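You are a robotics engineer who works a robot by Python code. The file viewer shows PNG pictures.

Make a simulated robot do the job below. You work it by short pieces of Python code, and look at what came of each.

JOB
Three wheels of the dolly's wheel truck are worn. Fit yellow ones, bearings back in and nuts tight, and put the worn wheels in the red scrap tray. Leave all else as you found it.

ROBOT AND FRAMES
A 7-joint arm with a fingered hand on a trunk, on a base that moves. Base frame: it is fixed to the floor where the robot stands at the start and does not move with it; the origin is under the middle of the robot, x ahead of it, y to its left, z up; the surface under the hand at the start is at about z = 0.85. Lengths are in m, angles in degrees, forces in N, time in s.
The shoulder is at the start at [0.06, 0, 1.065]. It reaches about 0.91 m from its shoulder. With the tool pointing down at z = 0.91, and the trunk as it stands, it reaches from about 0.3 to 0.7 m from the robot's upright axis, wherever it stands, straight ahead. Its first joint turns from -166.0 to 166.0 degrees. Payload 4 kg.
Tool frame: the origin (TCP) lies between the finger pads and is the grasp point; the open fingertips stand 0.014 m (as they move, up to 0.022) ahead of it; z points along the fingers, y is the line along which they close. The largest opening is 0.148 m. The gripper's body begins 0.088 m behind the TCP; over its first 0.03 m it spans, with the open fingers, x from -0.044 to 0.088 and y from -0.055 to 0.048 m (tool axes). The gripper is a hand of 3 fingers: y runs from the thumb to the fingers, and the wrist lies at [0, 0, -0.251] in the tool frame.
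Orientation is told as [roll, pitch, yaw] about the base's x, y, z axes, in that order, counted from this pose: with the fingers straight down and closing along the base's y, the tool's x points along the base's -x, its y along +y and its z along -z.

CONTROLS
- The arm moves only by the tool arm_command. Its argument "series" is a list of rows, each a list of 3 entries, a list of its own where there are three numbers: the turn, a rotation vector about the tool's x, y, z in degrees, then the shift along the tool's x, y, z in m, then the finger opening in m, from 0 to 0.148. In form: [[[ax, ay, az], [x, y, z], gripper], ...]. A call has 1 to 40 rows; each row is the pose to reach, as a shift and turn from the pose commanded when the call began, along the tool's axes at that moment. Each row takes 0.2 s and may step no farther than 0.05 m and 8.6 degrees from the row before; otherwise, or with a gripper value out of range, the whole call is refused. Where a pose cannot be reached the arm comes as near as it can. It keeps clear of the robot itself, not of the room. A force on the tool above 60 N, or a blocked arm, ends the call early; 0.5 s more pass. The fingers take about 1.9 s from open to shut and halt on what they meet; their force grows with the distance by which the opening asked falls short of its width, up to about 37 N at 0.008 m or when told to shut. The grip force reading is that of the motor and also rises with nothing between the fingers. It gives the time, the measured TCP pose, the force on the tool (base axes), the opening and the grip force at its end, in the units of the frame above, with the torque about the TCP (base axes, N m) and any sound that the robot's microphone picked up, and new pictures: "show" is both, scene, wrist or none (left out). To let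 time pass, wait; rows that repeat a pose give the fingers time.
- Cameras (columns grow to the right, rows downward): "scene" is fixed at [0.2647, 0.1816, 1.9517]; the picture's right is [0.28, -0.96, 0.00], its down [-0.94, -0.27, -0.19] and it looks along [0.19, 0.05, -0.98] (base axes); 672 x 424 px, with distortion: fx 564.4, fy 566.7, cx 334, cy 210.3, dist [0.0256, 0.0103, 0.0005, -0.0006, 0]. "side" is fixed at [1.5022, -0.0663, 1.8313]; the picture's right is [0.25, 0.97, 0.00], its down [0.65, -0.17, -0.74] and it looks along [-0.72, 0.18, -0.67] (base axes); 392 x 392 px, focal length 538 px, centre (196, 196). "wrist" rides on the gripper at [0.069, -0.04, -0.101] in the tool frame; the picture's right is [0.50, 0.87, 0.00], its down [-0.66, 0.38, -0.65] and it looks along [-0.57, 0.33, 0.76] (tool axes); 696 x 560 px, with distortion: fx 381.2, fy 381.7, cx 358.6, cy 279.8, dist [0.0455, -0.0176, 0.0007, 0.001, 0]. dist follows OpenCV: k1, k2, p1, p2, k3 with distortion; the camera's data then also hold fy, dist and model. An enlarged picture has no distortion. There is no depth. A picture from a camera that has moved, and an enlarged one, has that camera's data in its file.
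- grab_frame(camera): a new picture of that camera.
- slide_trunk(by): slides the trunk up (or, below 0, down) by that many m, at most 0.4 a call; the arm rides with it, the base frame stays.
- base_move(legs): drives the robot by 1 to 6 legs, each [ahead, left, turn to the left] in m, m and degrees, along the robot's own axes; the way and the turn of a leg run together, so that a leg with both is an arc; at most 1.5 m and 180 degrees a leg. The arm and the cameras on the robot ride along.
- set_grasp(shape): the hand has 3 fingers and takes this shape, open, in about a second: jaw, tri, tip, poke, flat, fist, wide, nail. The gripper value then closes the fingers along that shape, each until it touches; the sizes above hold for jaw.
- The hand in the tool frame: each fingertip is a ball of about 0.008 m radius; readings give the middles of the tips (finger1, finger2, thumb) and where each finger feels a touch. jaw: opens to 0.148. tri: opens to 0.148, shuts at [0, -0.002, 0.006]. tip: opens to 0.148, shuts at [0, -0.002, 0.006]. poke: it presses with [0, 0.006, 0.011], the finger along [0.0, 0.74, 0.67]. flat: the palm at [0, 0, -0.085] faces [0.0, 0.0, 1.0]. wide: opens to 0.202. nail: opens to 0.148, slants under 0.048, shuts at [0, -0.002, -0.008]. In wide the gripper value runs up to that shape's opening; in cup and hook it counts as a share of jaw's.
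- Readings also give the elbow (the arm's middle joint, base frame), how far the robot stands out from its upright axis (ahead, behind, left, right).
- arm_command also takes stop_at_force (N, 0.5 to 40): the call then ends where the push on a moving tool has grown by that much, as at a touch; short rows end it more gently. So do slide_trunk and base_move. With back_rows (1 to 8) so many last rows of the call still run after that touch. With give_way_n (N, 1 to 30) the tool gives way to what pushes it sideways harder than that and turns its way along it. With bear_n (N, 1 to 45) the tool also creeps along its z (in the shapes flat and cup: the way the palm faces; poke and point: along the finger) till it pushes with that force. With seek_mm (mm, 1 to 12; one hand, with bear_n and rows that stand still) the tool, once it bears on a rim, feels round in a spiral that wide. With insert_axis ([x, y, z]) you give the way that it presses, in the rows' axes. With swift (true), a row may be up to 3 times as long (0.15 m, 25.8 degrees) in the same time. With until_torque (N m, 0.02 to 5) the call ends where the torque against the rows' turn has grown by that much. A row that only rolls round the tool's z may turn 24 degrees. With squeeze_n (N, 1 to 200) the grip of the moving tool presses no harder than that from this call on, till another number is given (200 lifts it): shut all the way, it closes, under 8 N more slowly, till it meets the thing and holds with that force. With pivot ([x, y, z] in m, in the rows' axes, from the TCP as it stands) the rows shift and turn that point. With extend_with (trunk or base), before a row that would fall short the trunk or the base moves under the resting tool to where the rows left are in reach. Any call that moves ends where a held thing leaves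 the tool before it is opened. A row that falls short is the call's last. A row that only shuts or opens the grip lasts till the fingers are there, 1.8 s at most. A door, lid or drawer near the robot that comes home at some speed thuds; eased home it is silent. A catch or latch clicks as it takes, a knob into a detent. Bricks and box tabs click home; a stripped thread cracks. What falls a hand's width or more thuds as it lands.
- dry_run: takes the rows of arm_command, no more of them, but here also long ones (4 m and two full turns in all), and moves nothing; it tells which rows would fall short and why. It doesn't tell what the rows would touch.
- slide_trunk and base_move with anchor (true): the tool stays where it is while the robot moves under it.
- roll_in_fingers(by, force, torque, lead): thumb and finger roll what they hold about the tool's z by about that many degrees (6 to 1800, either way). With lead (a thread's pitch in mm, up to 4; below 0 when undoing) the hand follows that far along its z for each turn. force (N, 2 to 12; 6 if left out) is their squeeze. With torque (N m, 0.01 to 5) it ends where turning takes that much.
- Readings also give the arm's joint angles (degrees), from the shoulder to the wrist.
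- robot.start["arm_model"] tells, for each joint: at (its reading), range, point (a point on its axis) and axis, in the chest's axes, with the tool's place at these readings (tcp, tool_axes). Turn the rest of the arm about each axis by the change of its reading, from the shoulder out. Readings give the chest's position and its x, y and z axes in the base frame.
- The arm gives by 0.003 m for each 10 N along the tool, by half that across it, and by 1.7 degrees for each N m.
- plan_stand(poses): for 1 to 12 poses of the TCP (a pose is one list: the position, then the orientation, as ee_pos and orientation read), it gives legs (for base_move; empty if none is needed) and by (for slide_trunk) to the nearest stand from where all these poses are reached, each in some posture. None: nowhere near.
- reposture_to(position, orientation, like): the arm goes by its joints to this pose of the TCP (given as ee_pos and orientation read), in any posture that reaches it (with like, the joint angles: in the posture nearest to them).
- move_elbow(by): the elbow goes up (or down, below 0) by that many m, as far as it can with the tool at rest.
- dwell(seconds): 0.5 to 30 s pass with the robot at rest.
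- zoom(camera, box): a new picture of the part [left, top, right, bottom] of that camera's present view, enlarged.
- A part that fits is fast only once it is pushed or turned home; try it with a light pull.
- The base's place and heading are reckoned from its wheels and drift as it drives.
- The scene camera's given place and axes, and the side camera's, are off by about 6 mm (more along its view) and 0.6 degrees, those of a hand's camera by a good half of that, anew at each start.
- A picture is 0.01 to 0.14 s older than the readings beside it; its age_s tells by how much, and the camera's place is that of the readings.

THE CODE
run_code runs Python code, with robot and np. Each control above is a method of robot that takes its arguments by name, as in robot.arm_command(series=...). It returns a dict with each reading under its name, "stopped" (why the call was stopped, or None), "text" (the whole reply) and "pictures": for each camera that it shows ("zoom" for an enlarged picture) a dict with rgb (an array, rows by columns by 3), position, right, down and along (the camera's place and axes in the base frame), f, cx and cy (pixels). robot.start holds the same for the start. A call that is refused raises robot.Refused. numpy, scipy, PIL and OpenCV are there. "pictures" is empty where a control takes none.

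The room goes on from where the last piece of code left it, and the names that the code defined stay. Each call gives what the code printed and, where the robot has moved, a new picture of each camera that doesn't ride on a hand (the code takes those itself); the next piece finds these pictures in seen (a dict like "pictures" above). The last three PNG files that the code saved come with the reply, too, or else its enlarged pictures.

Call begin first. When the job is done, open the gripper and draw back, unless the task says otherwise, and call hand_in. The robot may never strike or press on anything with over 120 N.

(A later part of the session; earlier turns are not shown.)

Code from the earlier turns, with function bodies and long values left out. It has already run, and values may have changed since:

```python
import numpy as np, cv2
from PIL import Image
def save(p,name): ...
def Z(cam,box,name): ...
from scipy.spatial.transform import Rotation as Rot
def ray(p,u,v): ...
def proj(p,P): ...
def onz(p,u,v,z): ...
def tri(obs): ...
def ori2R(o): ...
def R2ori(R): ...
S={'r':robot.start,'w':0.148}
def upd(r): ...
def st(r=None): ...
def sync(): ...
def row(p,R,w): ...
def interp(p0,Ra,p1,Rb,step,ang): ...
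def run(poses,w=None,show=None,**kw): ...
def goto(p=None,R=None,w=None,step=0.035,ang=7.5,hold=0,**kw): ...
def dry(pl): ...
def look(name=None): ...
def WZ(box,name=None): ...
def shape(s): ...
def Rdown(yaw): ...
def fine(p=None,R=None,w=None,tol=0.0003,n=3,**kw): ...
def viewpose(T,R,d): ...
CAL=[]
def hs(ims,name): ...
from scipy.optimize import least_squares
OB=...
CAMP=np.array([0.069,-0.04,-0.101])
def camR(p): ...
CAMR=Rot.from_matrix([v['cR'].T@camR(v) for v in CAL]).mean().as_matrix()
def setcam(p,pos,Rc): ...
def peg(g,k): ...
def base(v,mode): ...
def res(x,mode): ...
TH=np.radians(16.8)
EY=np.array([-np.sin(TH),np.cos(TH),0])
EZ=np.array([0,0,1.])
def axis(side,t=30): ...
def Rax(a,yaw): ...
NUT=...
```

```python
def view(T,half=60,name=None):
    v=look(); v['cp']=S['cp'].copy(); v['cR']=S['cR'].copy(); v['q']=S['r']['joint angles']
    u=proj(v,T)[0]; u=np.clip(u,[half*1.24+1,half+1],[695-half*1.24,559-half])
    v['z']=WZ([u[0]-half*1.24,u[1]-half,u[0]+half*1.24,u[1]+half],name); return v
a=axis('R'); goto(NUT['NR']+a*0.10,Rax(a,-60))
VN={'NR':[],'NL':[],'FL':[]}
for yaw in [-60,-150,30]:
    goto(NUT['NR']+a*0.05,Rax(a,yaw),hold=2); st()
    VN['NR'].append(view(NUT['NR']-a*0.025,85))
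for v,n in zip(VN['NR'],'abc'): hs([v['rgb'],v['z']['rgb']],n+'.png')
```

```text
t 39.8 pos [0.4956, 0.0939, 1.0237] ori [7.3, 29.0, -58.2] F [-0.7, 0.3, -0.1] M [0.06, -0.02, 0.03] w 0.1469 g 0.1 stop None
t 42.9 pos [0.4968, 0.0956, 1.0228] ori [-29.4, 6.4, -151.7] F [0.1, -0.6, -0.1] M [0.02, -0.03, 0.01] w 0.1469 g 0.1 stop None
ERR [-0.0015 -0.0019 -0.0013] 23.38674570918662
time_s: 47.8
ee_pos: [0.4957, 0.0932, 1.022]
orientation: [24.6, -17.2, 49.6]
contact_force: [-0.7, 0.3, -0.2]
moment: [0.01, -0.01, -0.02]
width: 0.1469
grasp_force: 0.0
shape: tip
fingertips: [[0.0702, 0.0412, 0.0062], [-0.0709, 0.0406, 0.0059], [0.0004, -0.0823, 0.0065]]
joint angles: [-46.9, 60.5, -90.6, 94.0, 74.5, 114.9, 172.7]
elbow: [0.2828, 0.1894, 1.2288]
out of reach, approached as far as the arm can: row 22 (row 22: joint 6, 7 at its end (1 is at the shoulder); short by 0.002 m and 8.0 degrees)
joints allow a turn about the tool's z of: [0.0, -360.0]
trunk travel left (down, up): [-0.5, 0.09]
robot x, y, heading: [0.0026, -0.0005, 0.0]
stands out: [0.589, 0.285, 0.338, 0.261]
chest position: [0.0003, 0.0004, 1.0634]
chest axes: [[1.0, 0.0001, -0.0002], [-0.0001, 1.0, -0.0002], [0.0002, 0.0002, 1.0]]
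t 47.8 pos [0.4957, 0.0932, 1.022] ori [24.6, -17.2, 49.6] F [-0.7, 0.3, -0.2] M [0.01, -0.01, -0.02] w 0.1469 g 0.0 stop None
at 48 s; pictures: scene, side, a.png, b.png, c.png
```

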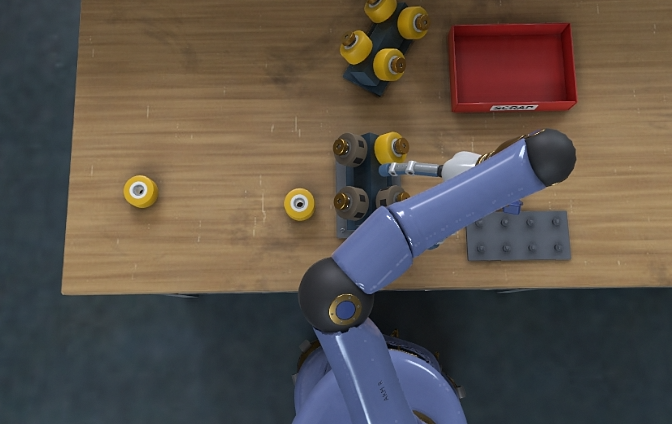

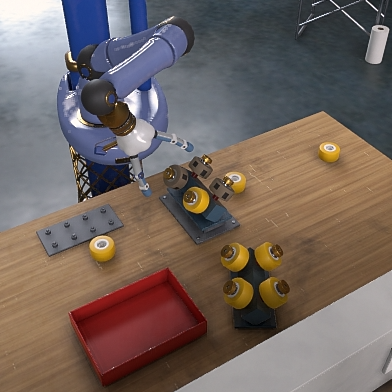

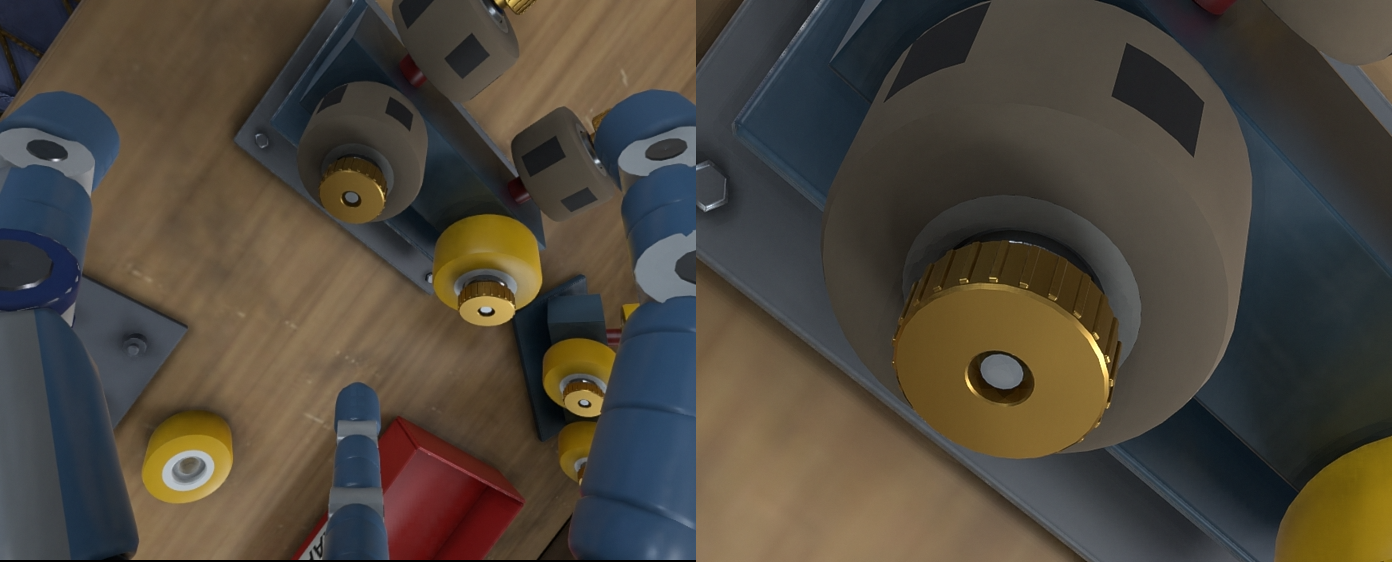

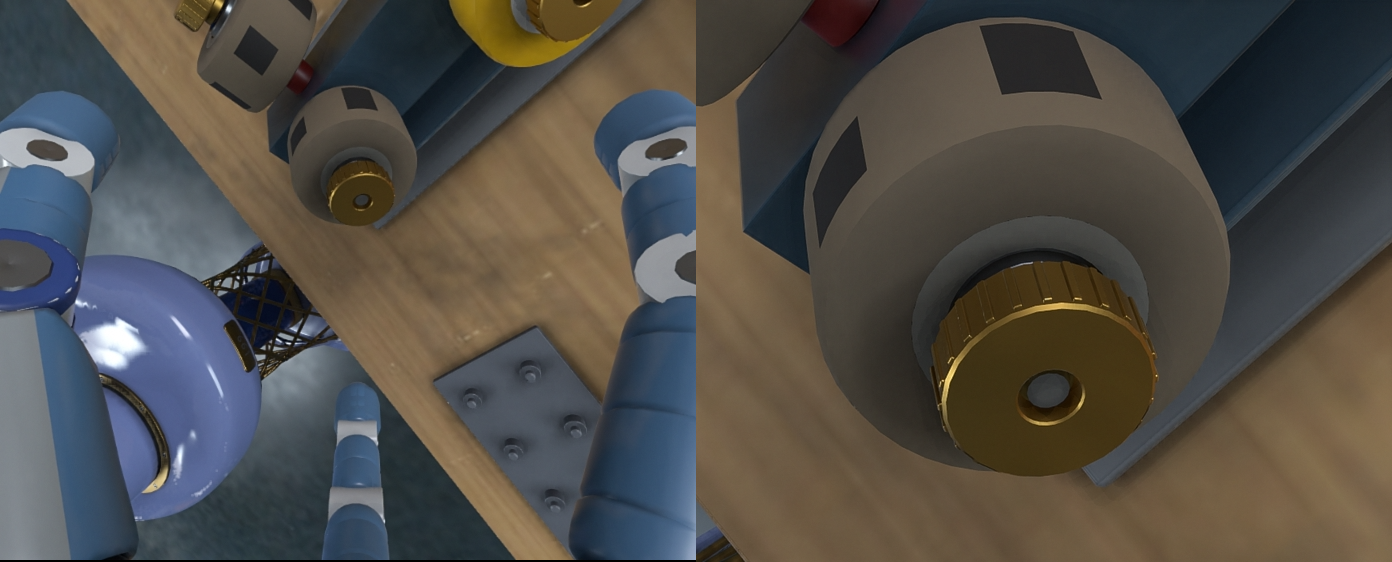

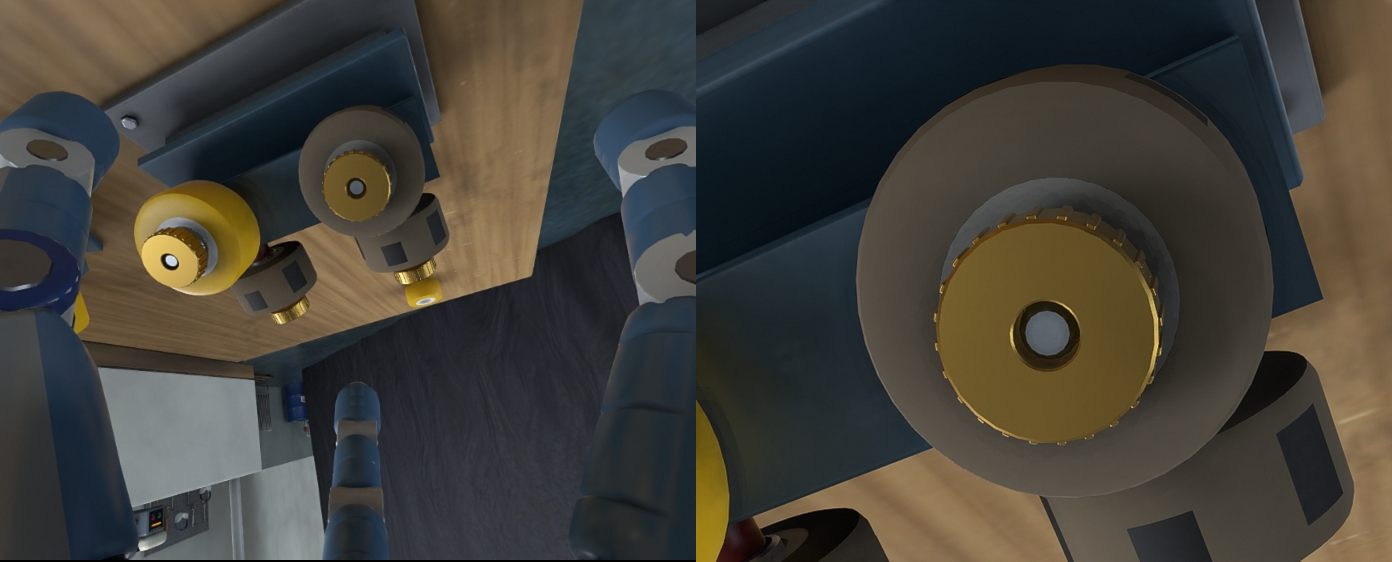

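```python
def decomp(R,near=-90):
    a=-R[:,2]; T=Rax(a,0); M=T.T@R   # rotation about tool z
    yaw=-np.degrees(np.arctan2(M[1,0],M[0,0])); yaw=(yaw-near+180)%360-180+near
    return a,yaw
sync(); S['yaw']=decomp(S['cR'],-300)[1]; print(S['yaw'])
def path(p,a,yaw,step=0.035,ang=7.5):
    a0,y0=decomp(S['cR'],S['yaw']); p0=S['cp']
    da=np.degrees(np.arccos(np.clip(a0@a,-1,1)))
    n=int(max(1,np.ceil(np.linalg.norm(p-p0)/step),np.ceil(np.hypot(da*1.15,abs(yaw-y0)+0.3*da)/ang)))
    return [(p0+(p-p0)*i/n,Rax(a0+(a-a0)*i/n,y0+(yaw-y0)*i/n)) for i in range(1,n+1)]
def go(p=None,a=None,yaw=None,w=None,step=0.035,ang=7.5,hold=0,check=True,**kw):
    a0,y0=decomp(S['cR'],S['yaw'])
    p=S['cp'].copy() if p is None else np.array(p,float); a=a0 if a is None else np.array(a,float)/np.linalg.norm(a); yaw=y0 if yaw is None else yaw
    ps=path(p,a,yaw,step,ang); ps+= [ps[-1]]*hold
    r=run(ps,w,**kw); S['yaw']=yaw
    e=S['p']-p; ea=np.degrees(np.linalg.norm(Rot.from_matrix(ps[-1][1].T@S['R']).as_rotvec()))
    if 'out of reach' in r['text'] or (check and not r['stopped'] and 'bear_n' not in kw and (np.linalg.norm(e)>0.005 or ea>1.5)):
        print('ERR',e,ea); print(r['text']); raise RuntimeError('pose not reached')
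    return r
r=go(NUT['NR']+a*0.08,a,-270,hold=2,check=False); st(); print(decomp(S['R'],-270),S['p']-S['cp'],r['joint angles'])
```

```text
-306.6227425992802
t 49.2 pos [0.5021, 0.0805, 1.0499] ori [9.4, -29.1, 87.6] F [0.4, 0.9, 0.7] M [-0.04, 0.03, -0.01] w 0.1469 g 0.2 stop None
(array([ 0.1431, -0.4862,  0.862 ]), np.float64(-269.9551249304168)) [ 0.0005 -0.0002  0.0006] [-40.2, 42.1, -71.1, 89.6, 59.1, 101.9, 144.6]
at 49 s; pictures: scene, side
```

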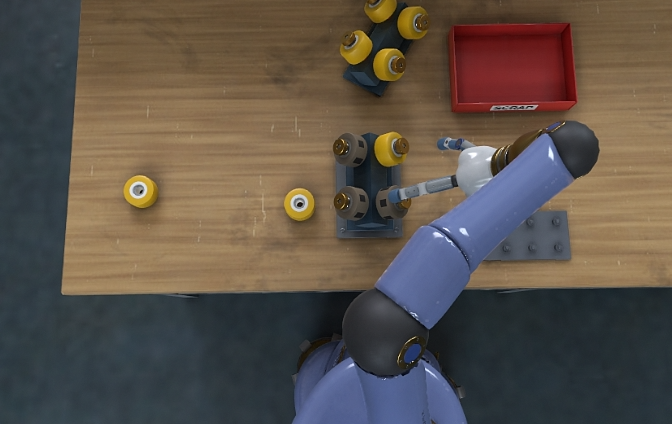

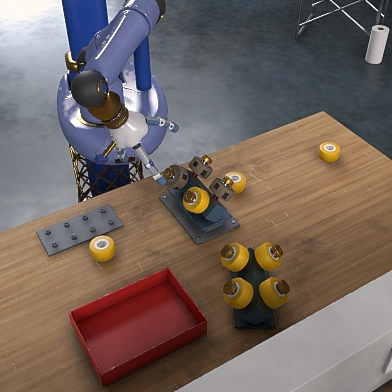

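```python
from scipy.ndimage import map_coordinates, gaussian_filter
def basis(a):
    a=a/np.linalg.norm(a); u=np.cross(a,[1,0.01,0.02]) if abs(a[0])<0.9 else np.cross(a,[0,1,0]); u/=np.linalg.norm(u); return u,np.cross(a,u)
def circ(c,a,r,n=90):
    u,v=basis(a); t=np.arange(n)*2*np.pi/n; return c+r*(np.outer(np.cos(t),u)+np.outer(np.sin(t),v))
def draw(p,circles,pts=None):
    im=p['rgb'].copy()
    for c,a,r in circles:
        for u in proj(p,circ(c,a,r,60)):
            if np.all(np.abs(u)<5000): cv2.circle(im,(int(round(u[0]*8)),int(round(u[1]*8))),6,(0,255,0),-1,cv2.LINE_AA,3)
    if pts is not None:
        for u in pts: cv2.circle(im,(int(round(u[0])),int(round(u[1]))),1,(255,0,0),-1)
    return im
def radres(p,uv,c,a,r):
    # distance (m) of back-projected pixels from the circle, in the circle's plane
    uv=np.array(uv,float)
    d=np.outer((uv[:,0]-p['cx'])/p['f'],p['right'])+np.outer((uv[:,1]-p['cy'])/p['f'],p['down'])+p['along']
    t=((c-p['position'])@a)/(d@a); X=p['position']+d*t[:,None]
    return np.linalg.norm(X-c,axis=1)-r
zA,zB,zC=[v['z'] for v in VN['NR']]
tip,e=tri([(zA,305,371),(zB,352,389),(zC,352,333)]); print(tip,e)
hub=[[(325,195),(207,275),(445,310),(240,222),(400,220),(432,360)],[(350,215),(216,330),(452,295),(260,247),(420,243)],[(362,178),(245,275),(484,300),(280,211),(445,210),(470,357)]]
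rim=[[(335,101),(200,140),(450,140),(530,250),(150,195),(520,365)],[(340,125),(200,172),(480,175),(130,260),(520,235)],[(370,82),(163,290),(576,290),(370,496),(230,135),(520,145)]]
def f(x):
    a=np.array([x[0],x[1],1.]); a/=np.linalg.norm(a)
    return np.concatenate([radres(z,h,tip-a*x[2],a,x[3]) for z,h in zip([zA,zB,zC],hub)]+[radres(z,h,tip-a*x[4],a,x[5]) for z,h in zip([zA,zB,zC],rim)])
s=least_squares(f,[0.2,-0.8,0.015,0.015,0.02,0.027],x_scale=[1,1,.01,.01,.01,.01]); a=np.array([s.x[0],s.x[1],1.]); a/=np.linalg.norm(a)
print(s.x,np.degrees(np.arccos(a[2])),np.degrees(np.arctan2(a[1],a[0]))+90,np.std(s.fun))
hs([draw(z,[(tip-a*s.x[2],a,s.x[3]),(tip-a*s.x[4],a,s.x[5]),(tip+a*0.001,a,0.0125)]) for z in [zA,zB,zC]],'a.png')
```

```text
[0.4882 0.1148 0.9781] [0.0012, 0.0008, 0.0007]
[ 0.2766 -0.9324  0.0149  0.0167  0.0167  0.0285] 44.20321001728568 16.524959928247767 0.0005852891101232607
at 49 s; pictures: none, as the robot has not moved
```

View /workdir/runs/start0/a.png

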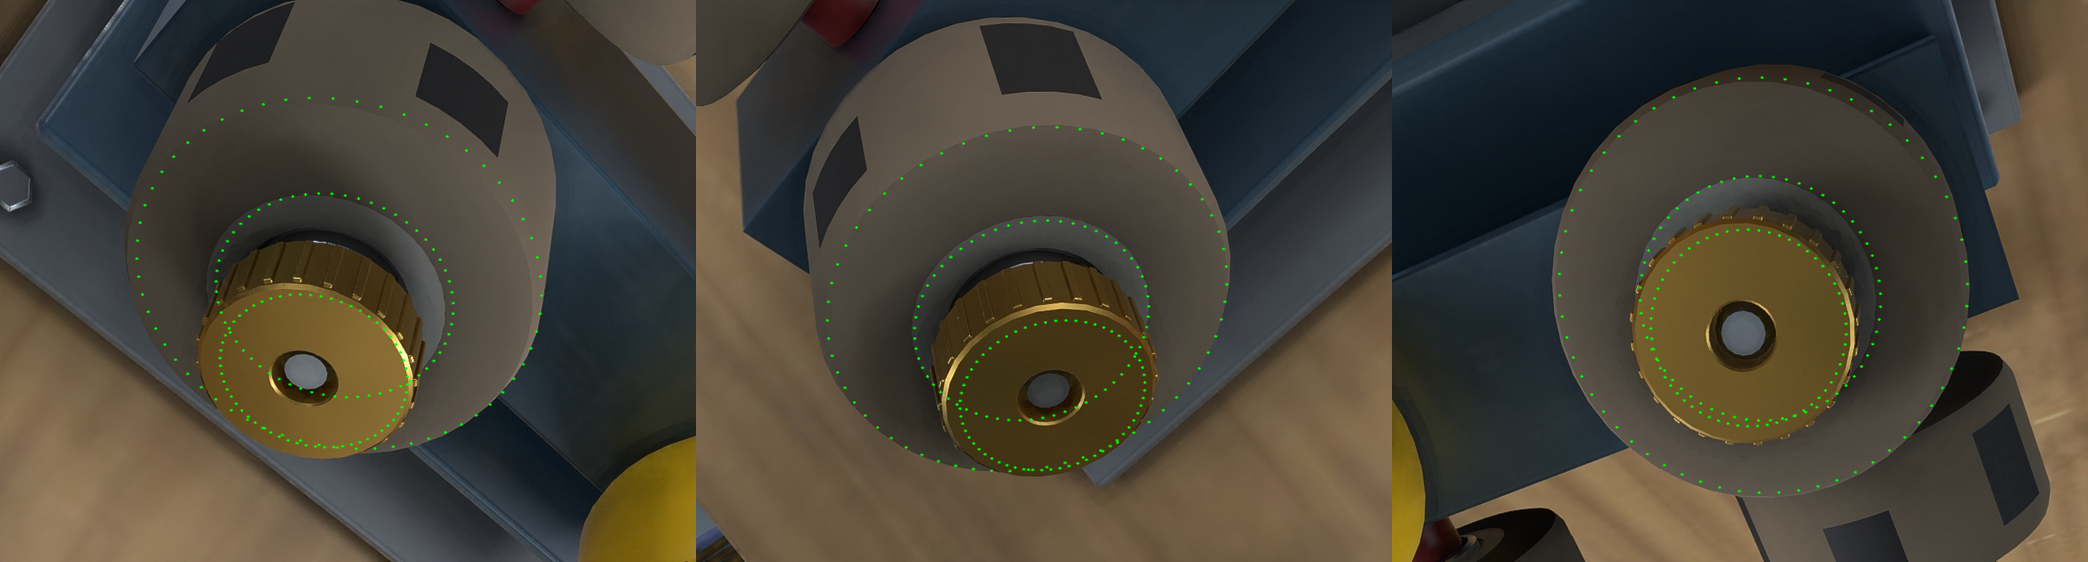

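```python
AX={'NR':axis('R',45),'FR':axis('R',45),'NL':axis('L',45),'FL':axis('L',45)}
NUT['NR']=tip.copy()
a=AX['NR']
go(NUT['NR']+a*0.08,axis('R',30),-190)
VN['NR0']=VN['NR']; VN['NR']=[]
for yaw in [-190,-100,-10]:
    go(NUT['NR']+a*0.05,a,yaw,hold=2); st(); print(S['r']['joint angles'])
    VN['NR'].append(view(NUT['NR']-a*0.02,85))
for v,n in zip(VN['NR'],'abc'): hs([v['rgb'],v['z']['rgb']],n+'.png')
```

```text
t 53.1 pos [0.4996, 0.0813, 1.0137] ori [-41.9, -18.8, 176.9] F [-0.4, -0.6, -0.6] M [-0.03, -0.03, 0.01] w 0.1469 g 0.2 stop None
[-23.2, 40.7, -49.7, 91.4, 60.4, 100.9, 61.5]
t 56.1 pos [0.4989, 0.0797, 1.0144] ori [-24.4, 39.1, -108.8] F [0.1, 1.1, 0.1] M [0.0, 0.0, -0.04] w 0.1469 g 0.0 stop None
[-14.4, 35.7, -35.3, 91.2, 53.5, 94.6, -24.3]
t 59.2 pos [0.4987, 0.0802, 1.014] ori [41.7, 18.5, -2.7] F [0.1, -0.3, 0.7] M [0.02, 0.02, 0.02] w 0.1469 g 0.1 stop None
[-5.9, 33.0, -22.6, 91.2, 48.1, 90.0, -110.8]
at 59 s; pictures: scene, side, a.png, b.png, c.png
```

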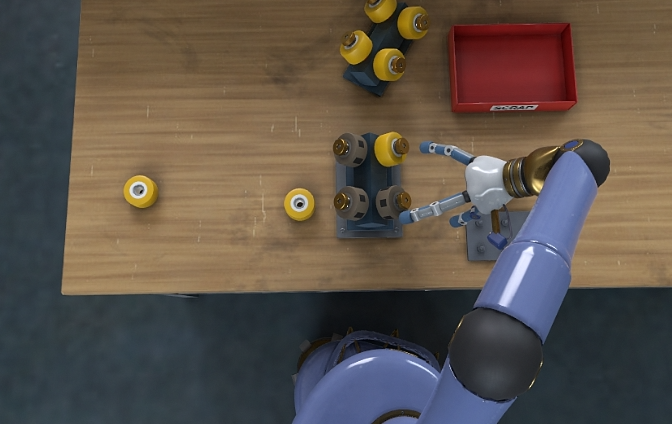

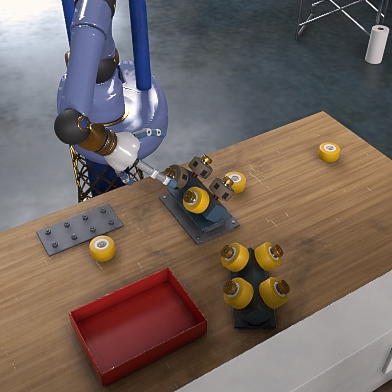

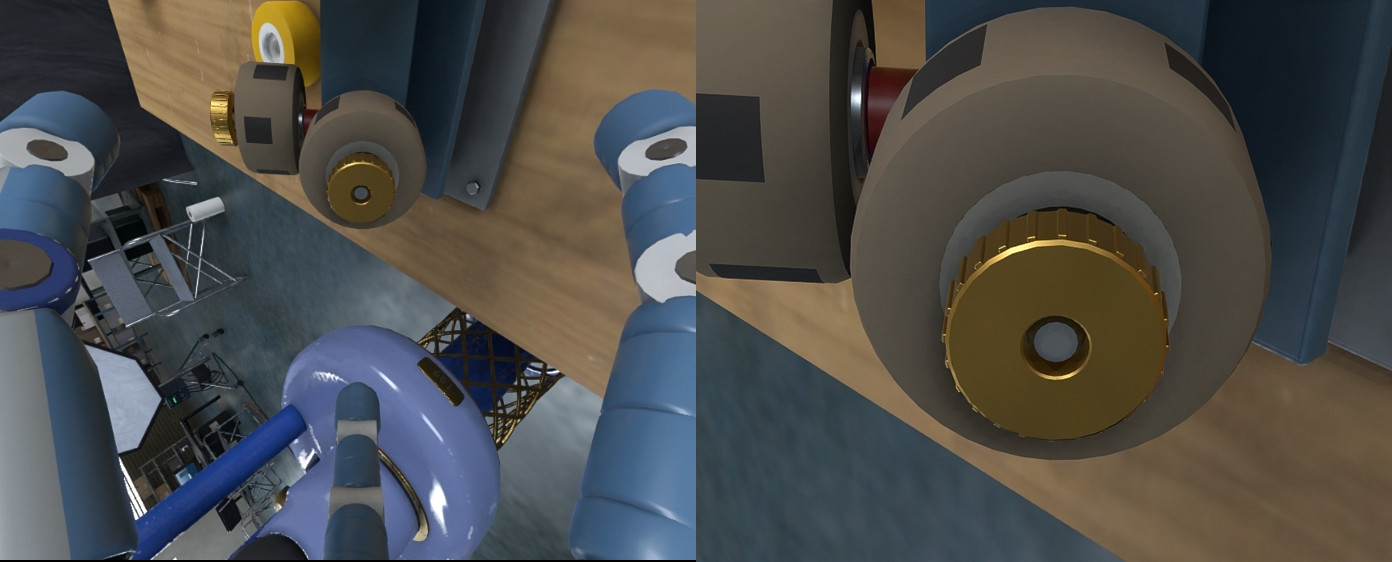

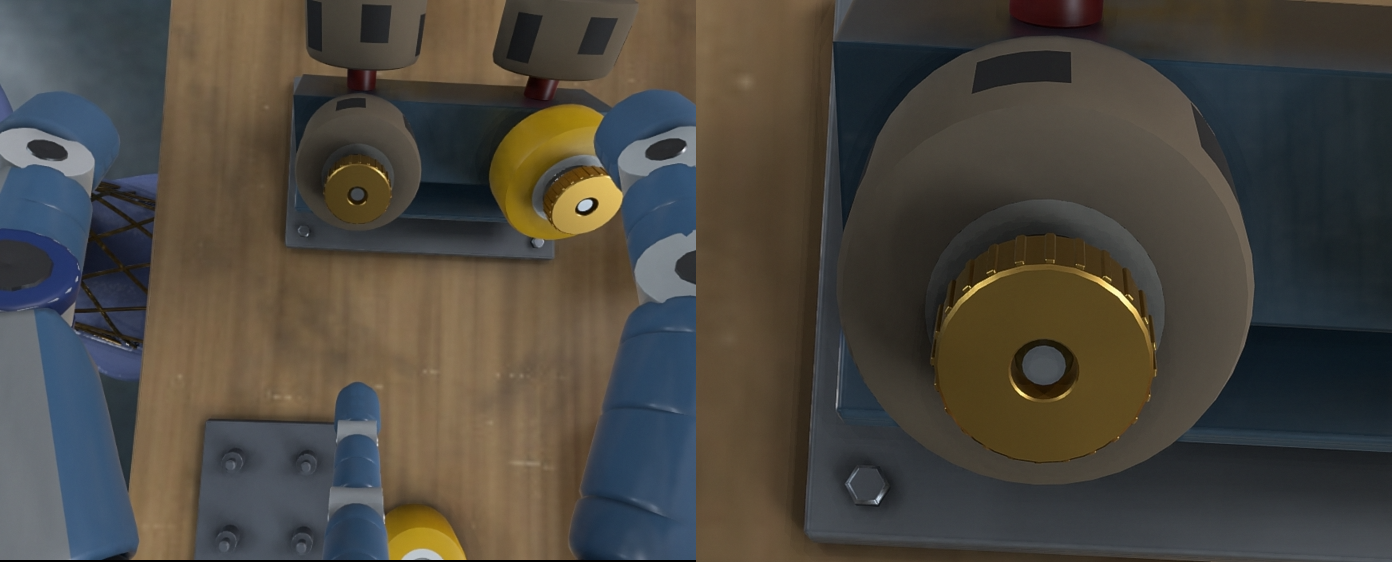

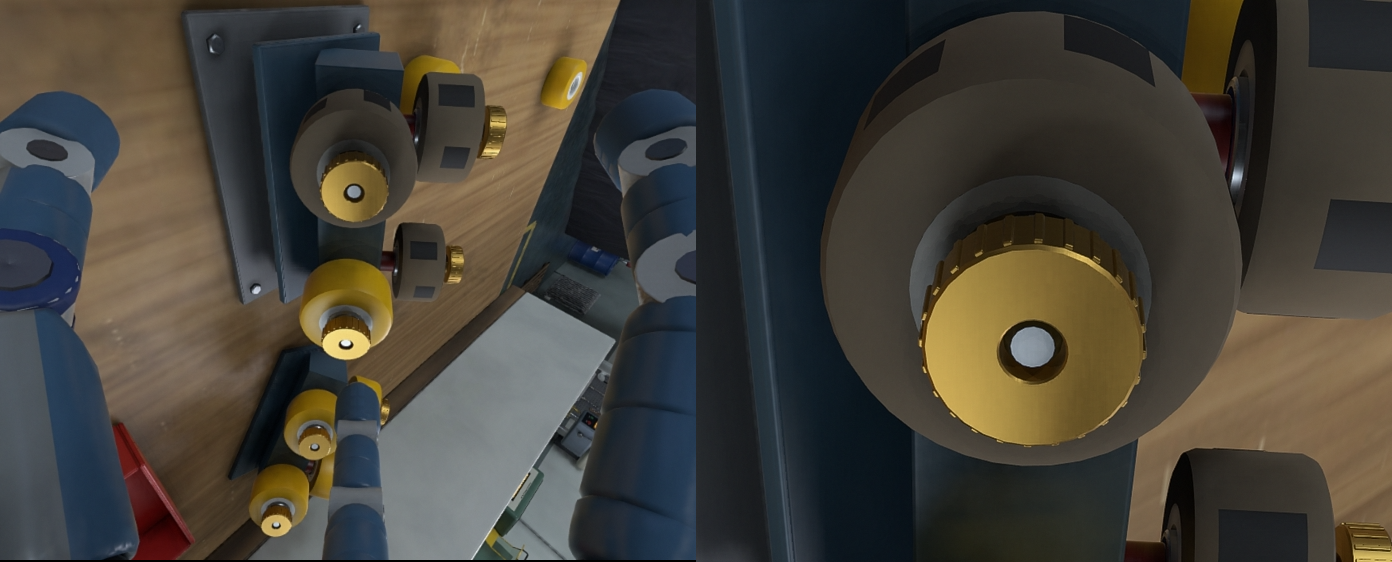

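```python
d=NUT['NR']-np.array([0.490,0.119,0.980])
for k in ['FR','NL','FL']: NUT[k]=NUT[k]+d
go(NUT['NR']+AX['NR']*0.10,AX['NR'],-10)
go([0.48,0.18,1.11],EZ,-10)
a=AX['NL']
print(dry([(NUT['NL']+a*0.09,Rax(a,-10)),(NUT['NL']+a*0.05,Rax(a,-10)),(NUT['NL']+a*0.05,Rax(a,-100)),(NUT['NL']+a*0.05,Rax(a,-190))]))
go(NUT['NL']+a*0.09,a,-10)
for yaw in [-10,-100,-190]:
    go(NUT['NL']+a*0.05,a,yaw,hold=2); st(); print(S['r']['joint angles'])
    VN['NL'].append(view(NUT['NL']-a*0.02,85))
for v,n in zip(VN['NL'],'abc'): hs([v['rgb'],v['z']['rgb']],n+'.png')
```

```text
would fall short: row 4 (row 4: joint 6, 7 at its end (1 is at the shoulder); short by 0.002 m and 10.0 degrees; another posture of the arm reaches the last pose; with extend_with the robot looks for a place from which the rows are in reach)
fingertips at the last pose, as now bent (base frame): [[0.502, 0.222, 1.058], [0.368, 0.229, 1.013], [0.466, 0.317, 0.958]]
t 65.3 pos [0.4446, 0.2602, 1.0137] ori [-41.3, -18.6, -3.0] F [-0.1, 0.2, -1.0] M [-0.02, 0.02, -0.01] w 0.1469 g 0.1 stop None
[-68.8, 41.2, -26.9, 78.1, -21.3, 87.1, -29.9]
t 68.4 pos [0.4443, 0.2601, 1.0138] ori [24.3, -39.2, -108.8] F [-0.4, 0.4, 0.3] M [0.0, -0.01, 0.0] w 0.1469 g 0.0 stop None
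[-80.4, 47.4, -48.1, 78.1, -8.1, 84.6, 49.9]
t 71.5 pos [0.444, 0.2593, 1.014] ori [41.7, 18.7, 177.1] F [0.4, -0.8, 0.4] M [0.0, 0.01, 0.0] w 0.1469 g 0.1 stop None
[-89.2, 59.1, -70.7, 78.5, 10.2, 84.5, 125.7]
at 72 s; pictures: scene, side, a.png, b.png, c.png
```

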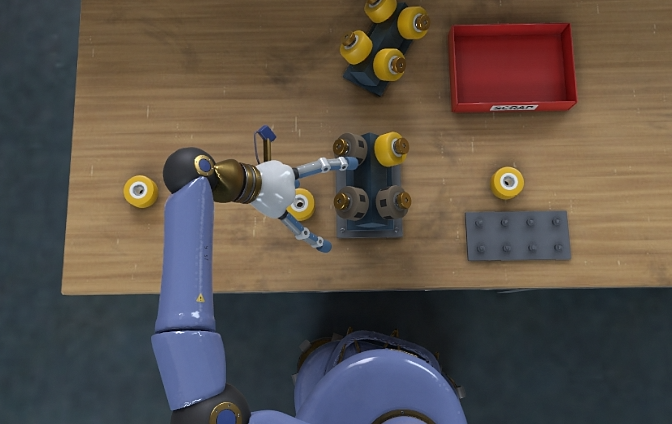

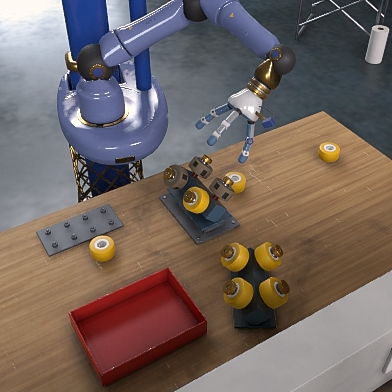

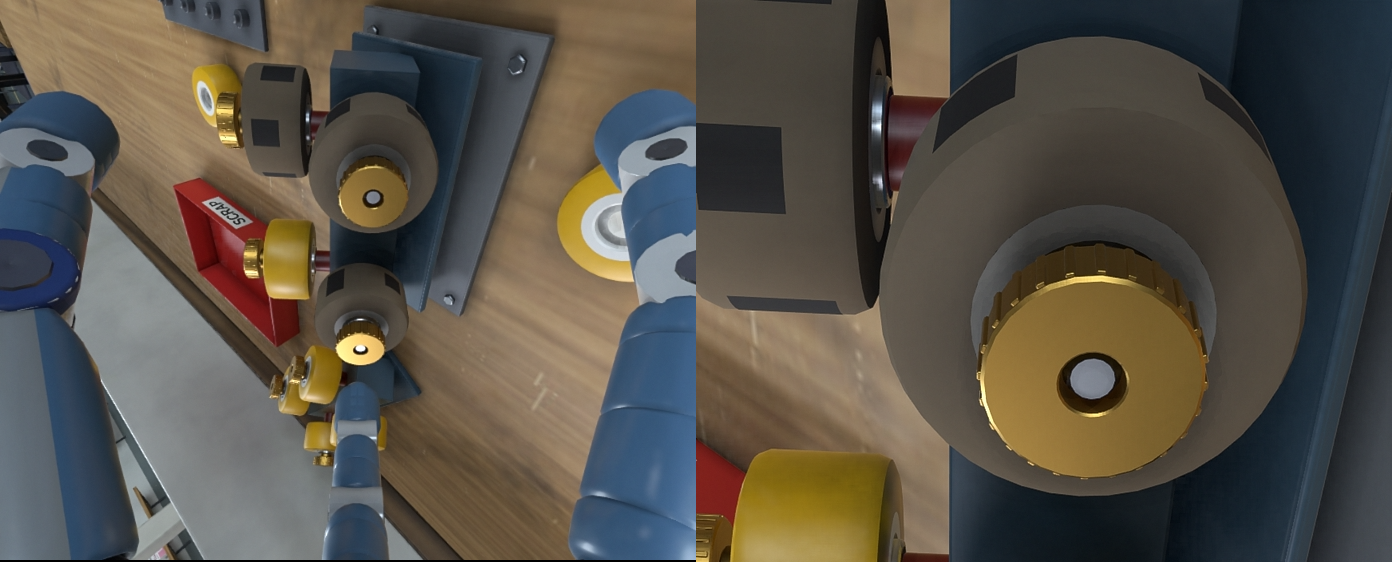

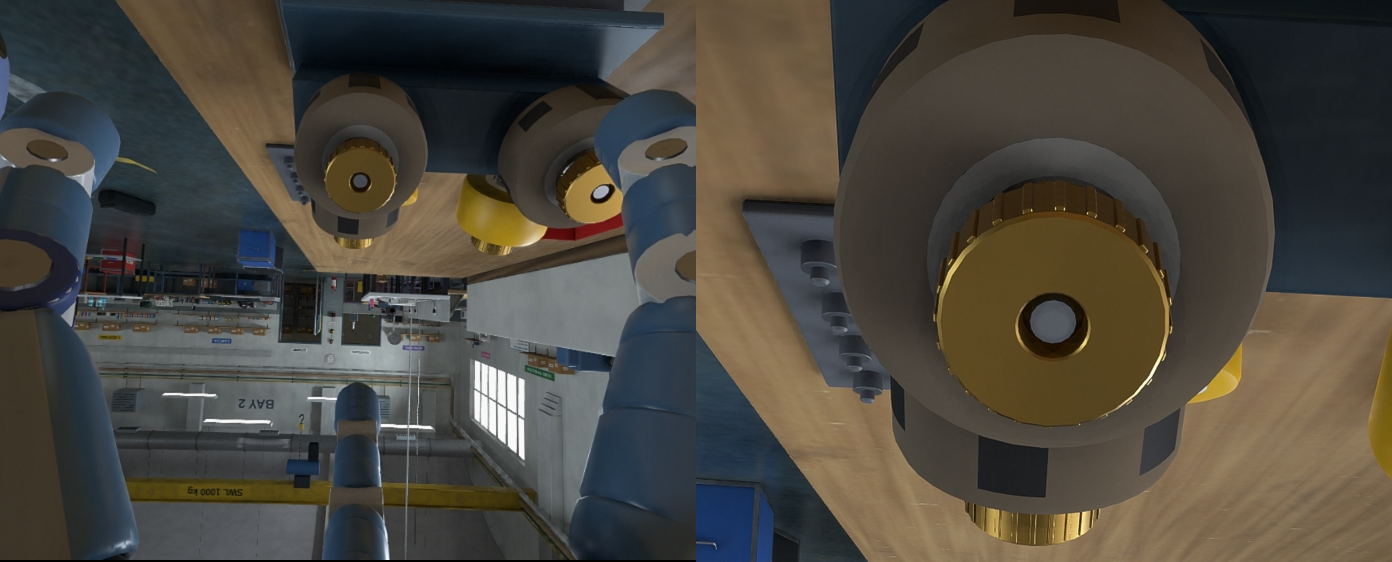

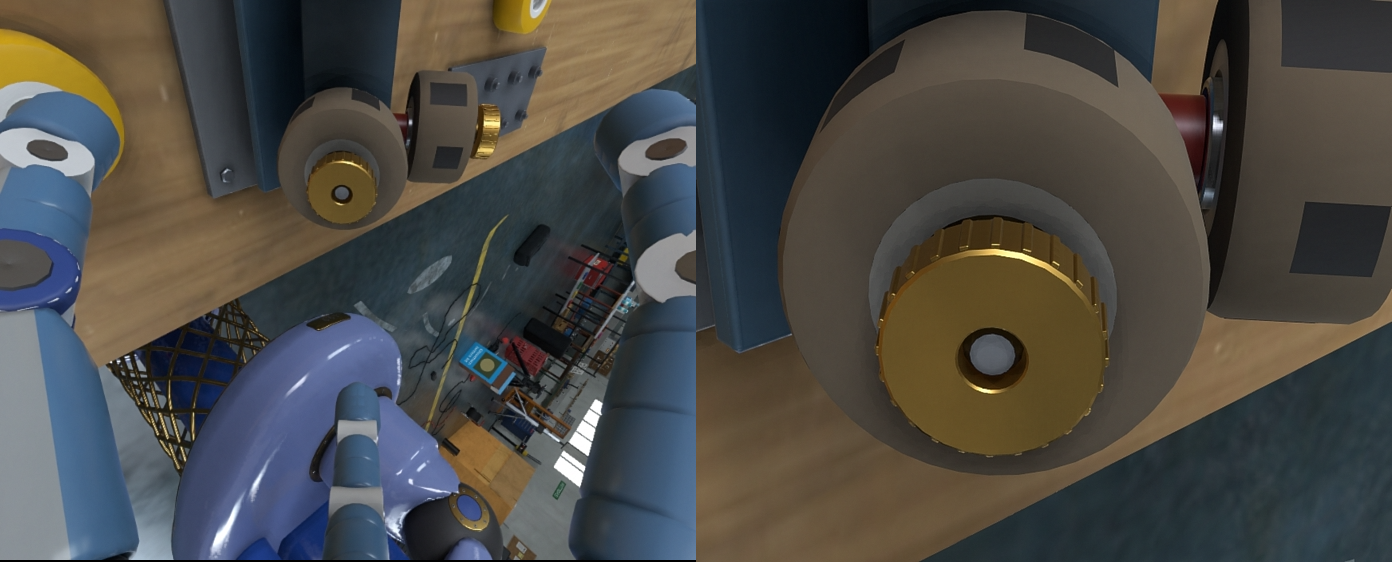

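```python
a=AX['FL']
NUT['FL']=NUT['FL']+np.array([0.0,0.004,0.0])
go(NUT['NL']+a*0.08,a,-170)
go(NUT['FL']+a*0.08,a,-170)
for yaw in [-190,-100,-10]:
    go(NUT['FL']+a*0.05,a,yaw,hold=2); st(); print(S['r']['joint angles'])
    VN['FL'].append(view(NUT['FL']-a*0.02,85))
for v,n in zip(VN['FL'],'abc'): hs([v['rgb'],v['z']['rgb']],n+'.png')
```

```text
t 74.7 pos [0.5403, 0.2947, 1.0137] ori [41.6, 18.7, 176.8] F [0.0, 0.1, -0.3] M [-0.02, 0.0, 0.01] w 0.1469 g 0.1 stop None
[-65.2, 68.6, -62.7, 41.0, 11.7, 99.0, 126.4]
t 77.8 pos [0.5412, 0.293, 1.0132] ori [24.3, -39.0, -108.8] F [0.3, -0.5, -0.9] M [0.0, 0.0, 0.0] w 0.1469 g 0.1 stop None
[-61.6, 63.8, -45.3, 41.1, -3.2, 98.4, 42.3]
t 81.0 pos [0.5415, 0.293, 1.0135] ori [-41.4, -18.7, -2.9] F [0.4, -0.4, 0.0] M [0.0, 0.01, 0.0] w 0.1469 g 0.1 stop None
[-57.5, 60.8, -30.6, 41.3, -15.3, 98.9, -42.8]
at 81 s; pictures: scene, side, a.png, b.png, c.png
```

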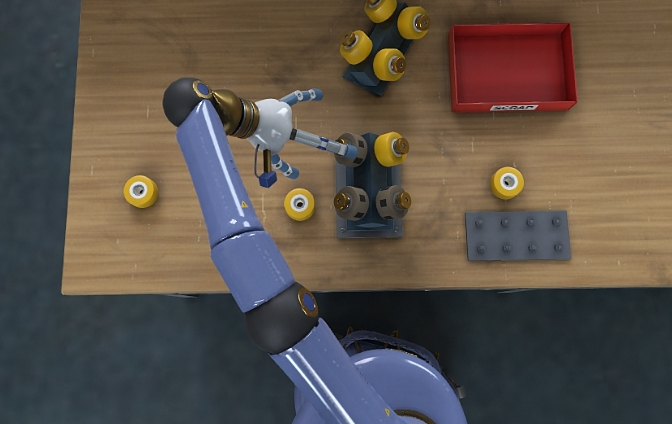

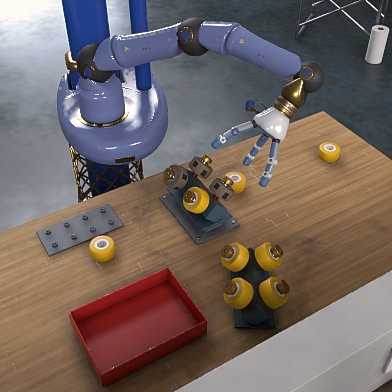

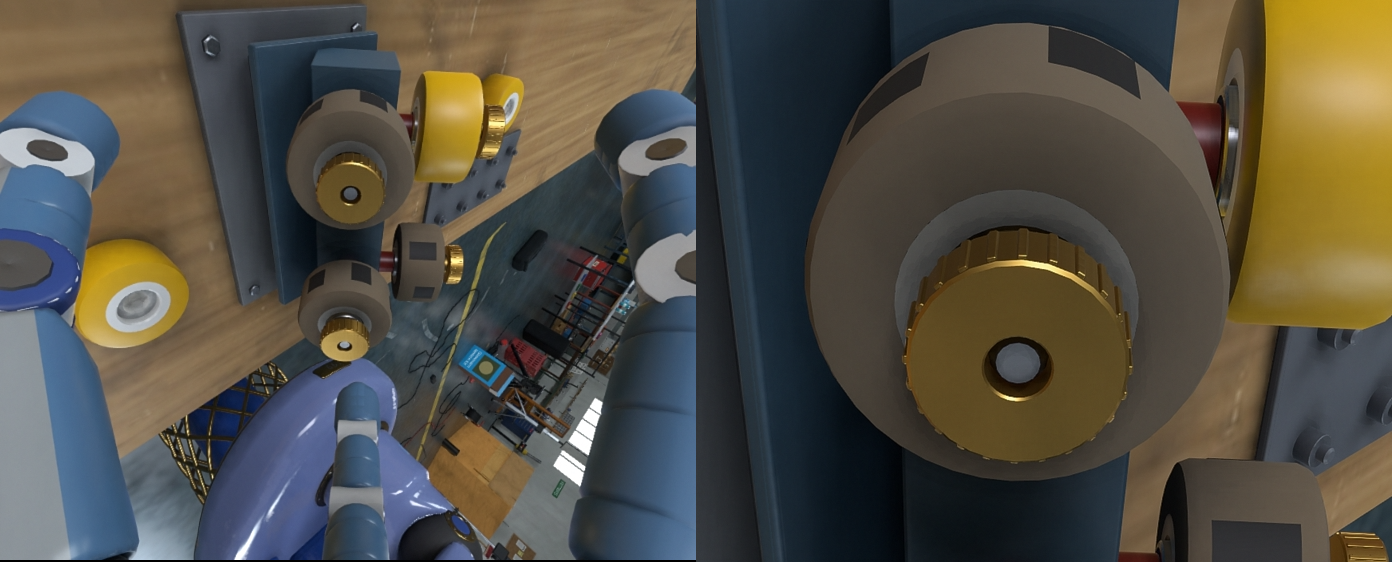

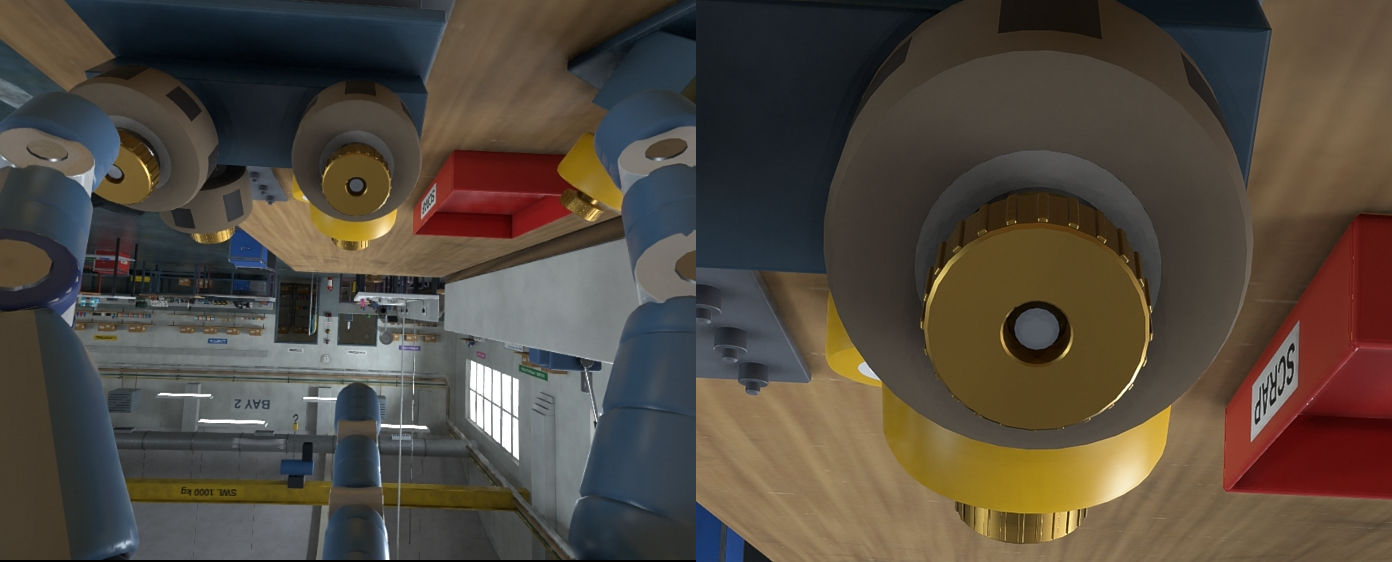

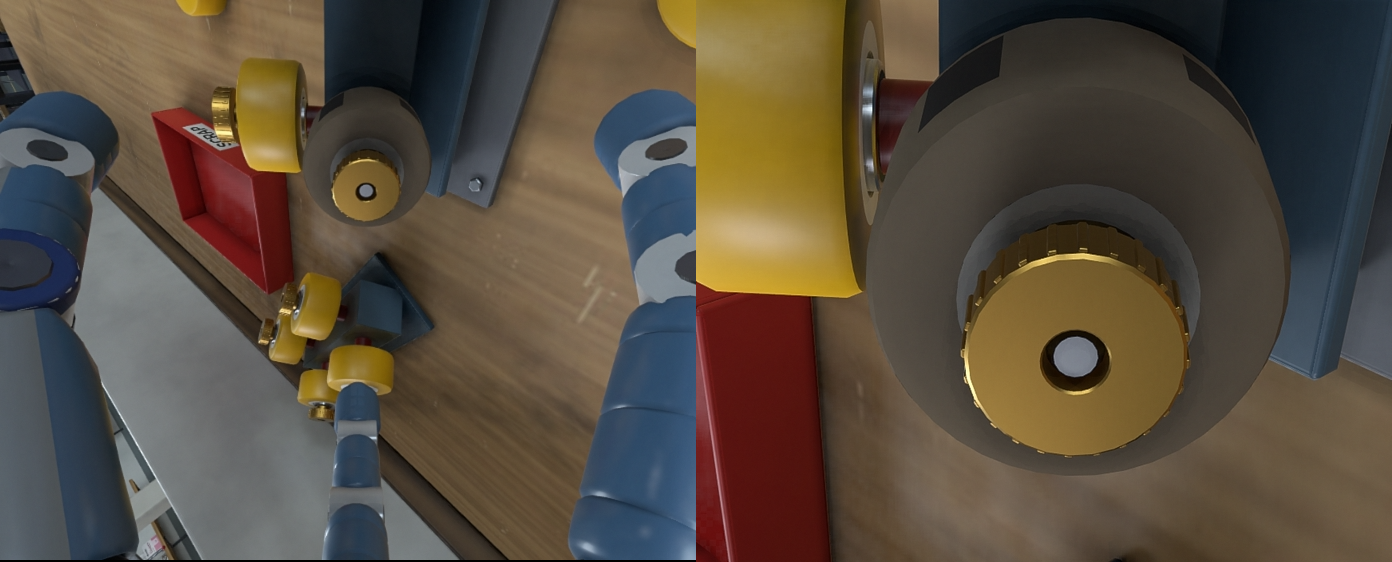

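```python
def blob(p,u,v,rad):
    im=p['rgb'].astype(float); u=int(u);v=int(v)
    sub=im[v-rad:v+rad+1,u-rad:u+rad+1]; b=sub[...,2]-0.55*sub[...,0]
    m=(b>0.5*b[rad,rad]).astype(np.uint8); n,l=cv2.connectedComponents(m); m=l==l[rad,rad]
    ys,xs=np.nonzero(m); return (xs.mean()+u-rad,ys.mean()+v-rad),m.sum()
OBS=[] # (view, picture, name, uv, sigma)
for v,ob in zip(CAL,OB):
    for k,uv in ob.items(): OBS.append((v,v['z'],'p'+k,uv,0.8))
for k,key,uvs in [('NR','NR0',[(305,371),(352,389),(352,333)]),('NR','NR',[(360,342),(348,365),(336,346)]),('NL','NL',[(396,379),(356,322),(296,354)]),('FL','FL',[(322,363),(340,327),(379,356)])]:
    for v,uv in zip(VN[key],uvs):
        c,n=blob(v['z'],*uv,35); print(k,uv,np.round(c,1),n); OBS.append((v,v['z'],k,c,0.8))
for key,i,k,uv in [('NR',1,'FR',(585,205)),('NR',2,'FR',(346,343)),('NR0',0,'FR',(486,310)),('NR0',2,'FR',(171,261)),('NL',0,'FL',(360,349)),('NL',1,'FL',(601,192)),('FL',0,'NL',(344,345))]:
    v=VN[key][i]; c,n=blob(v,*uv,12); print(k,uv,np.round(c,1),n); OBS.append((v,v,k,c,0.5))
for key,i,k,uv in [('NR',0,'bNR',(473,188)),('NR',2,'bNR',(215,43)),('NL',0,'bNR',(375,29)),('NR',2,'bFR',(256,289)),('FL',0,'bFR',(357,28)),('NR0',2,'bFR',(129,122)),('NL',0,'bNL',(517,64)),('NL',2,'bNL',(226,175)),('FL',0,'bNL',(254,290)),('NL',0,'bFL',(449,300)),('FL',0,'bFL',(211,46)),('FL',2,'bFL',(475,184))]:
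    v=VN[key][i]; OBS.append((v,v,k,uv,1.5))
v=VN['NR'][1]; OBS.append((v,v['z'],'bNR',(170,486),1.5))
for k,uv in [('pN0',(232,464)),('pF0',(306,465)),('pN1',(226,542)),('pF1',(302,543))]: OBS.append((v,v,k,uv,1.5))
VN['NR0'][2]['cp']=VN['NR0'][2]['tp']; VN['NR0'][2]['cR']=VN['NR0'][2]['tR']
ALLV=CAL+VN['NR0']+VN['NR']+VN['NL']+VN['FL']
PN=['NR','NL','FL','FR','bNR','bFR','bNL','bFL']
def BA(mode,sp=0.0006,sa=0.12):
    P0=np.array([tri([(o[1],*o[3]) for o in OBS if o[2]==k])[0] for k in PN])
    idx={id(v):i for i,v in enumerate(ALLV)}
    def f(x):
        m=x[:6]; g=x[6:12]; P=x[12:12+3*len(PN)].reshape(-1,3); D=x[12+3*len(PN):].reshape(-1,6)
        cams=[]
        for v,d in zip(ALLV,D):
            pos,Rc=base(v,mode); tR=Rc@CAMR.T; tp=pos-tR@CAMP
            tR=Rot.from_rotvec(d[3:]).as_matrix()@tR; tp=tp+d[:3]
            cams.append((tp+tR@(CAMP+m[:3]),tR@CAMR@Rot.from_rotvec(m[3:]).as_matrix()))
        out=[]
        for v,p,k,uv,sg in OBS:
            X=peg(g,k[1:]) if k[0]=='p' else P[PN.index(k)]
            out.append((proj(setcam(p,*cams[idx[id(v)]]),X)[0]-uv)/sg)
        return np.concatenate(out+[m[:3]/0.003,m[3:]/0.006,(D[:,:3]/sp).ravel(),(D[:,3:]/np.radians(sa)).ravel(),(g[4:]-0.05)/0.0002])
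    x0=np.concatenate([np.zeros(6),[0.5068,-0.1171,0.8734,0.2968,0.05,0.05],P0.ravel(),np.zeros(6*len(ALLV))])
    s=least_squares(f,x0,x_scale=0.001,max_nfev=8); x=s.x; D=x[12+3*len(PN):].reshape(-1,6)
    print(mode,'cost',s.cost,'mount',x[:3],np.degrees(x[3:6]),'pegs',x[6:12],'D rms',D[:,:3].std(0),np.degrees(D[:,3:].std(0)))
    print(x[12:12+3*len(PN)].reshape(-1,3)); return x
XB={m:BA(m) for m in ['cam','cmd','ee']}
```

```text
NR (305, 371) [305.5 371.1] 1150
NR (352, 389) [351.9 390. ] 1089
NR (352, 333) [351.  332.7] 1526
NR (360, 342) [359.5 341.5] 1353
NR (348, 365) [347.5 364.8] 1326
NR (336, 346) [336.1 346.5] 1384
NL (396, 379) [396.  378.4] 1408
NL (356, 322) [356.6 321.3] 1526
NL (296, 354) [295.9 354.1] 1425
FL (322, 363) [321.5 362.6] 1376
FL (340, 327) [340.4 328.3] 1431
FL (379, 356) [379.3 356.4] 1402
FR (585, 205) [584.8 204.9] 128
FR (346, 343) [345.3 342.6] 46
FR (486, 310) [485.8 309.3] 54
FR (171, 261) [170.9 260.4] 95
FL (360, 349) [360.1 348. ] 48
FL (601, 192) [600.5 191.8] 150
NL (344, 345) [344.1 344.4] 47
cam cost 36.50326196939335 mount [0.0006 0.0011 0.0051] [ 0.0636 -0.2507 -0.1554] pegs [ 0.5072 -0.1175  0.8685  0.2947  0.0501  0.0501] D rms [0.0004 0.0005 0.0003] [0.0389 0.0318 0.0542]
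[[0.4877 0.1177 0.9727]
 [0.4538 0.2318 0.9739]
 [0.5495 0.2606 0.9737]
 [0.5837 0.1464 0.9731]
 [0.4512 0.1124 0.8576]
 [0.6172 0.1629 0.8599]
 [0.4207 0.2163 0.8618]
 [0.5849 0.2659 0.862 ]]
cmd cost 45.70092856006937 mount [0.0001 0.0015 0.0061] [ 0.1083 -0.2119  0.0258] pegs [ 0.507  -0.1171  0.8677  0.2926  0.0499  0.05  ] D rms [0.0006 0.0003 0.0004] [0.0526 0.0459 0.0545]
[[0.488  0.1176 0.9732]
 [0.4538 0.2304 0.9726]
 [0.5497 0.2593 0.9725]
 [0.5839 0.1463 0.9732]
 [0.4515 0.1124 0.8586]
 [0.6177 0.1631 0.8598]
 [0.4208 0.2147 0.8602]
 [0.5854 0.2643 0.86  ]]
ee cost 32.46675452709594 mount [0.0005 0.0015 0.0051] [ 0.1576 -0.2915  0.1244] pegs [ 0.5062 -0.1185  0.8686  0.2905  0.05    0.0501] D rms [0.0003 0.0004 0.0002] [0.0369 0.0363 0.0403]
[[0.488  0.1175 0.973 ]
 [0.4539 0.2305 0.973 ]
 [0.5504 0.2592 0.9729]
 [0.5849 0.1463 0.973 ]
 [0.4508 0.1123 0.8574]
 [0.6187 0.1625 0.8593]
 [0.421  0.2153 0.8598]
 [0.5868 0.2647 0.8599]]
at 81 s; pictures: none, as the robot has not moved
```

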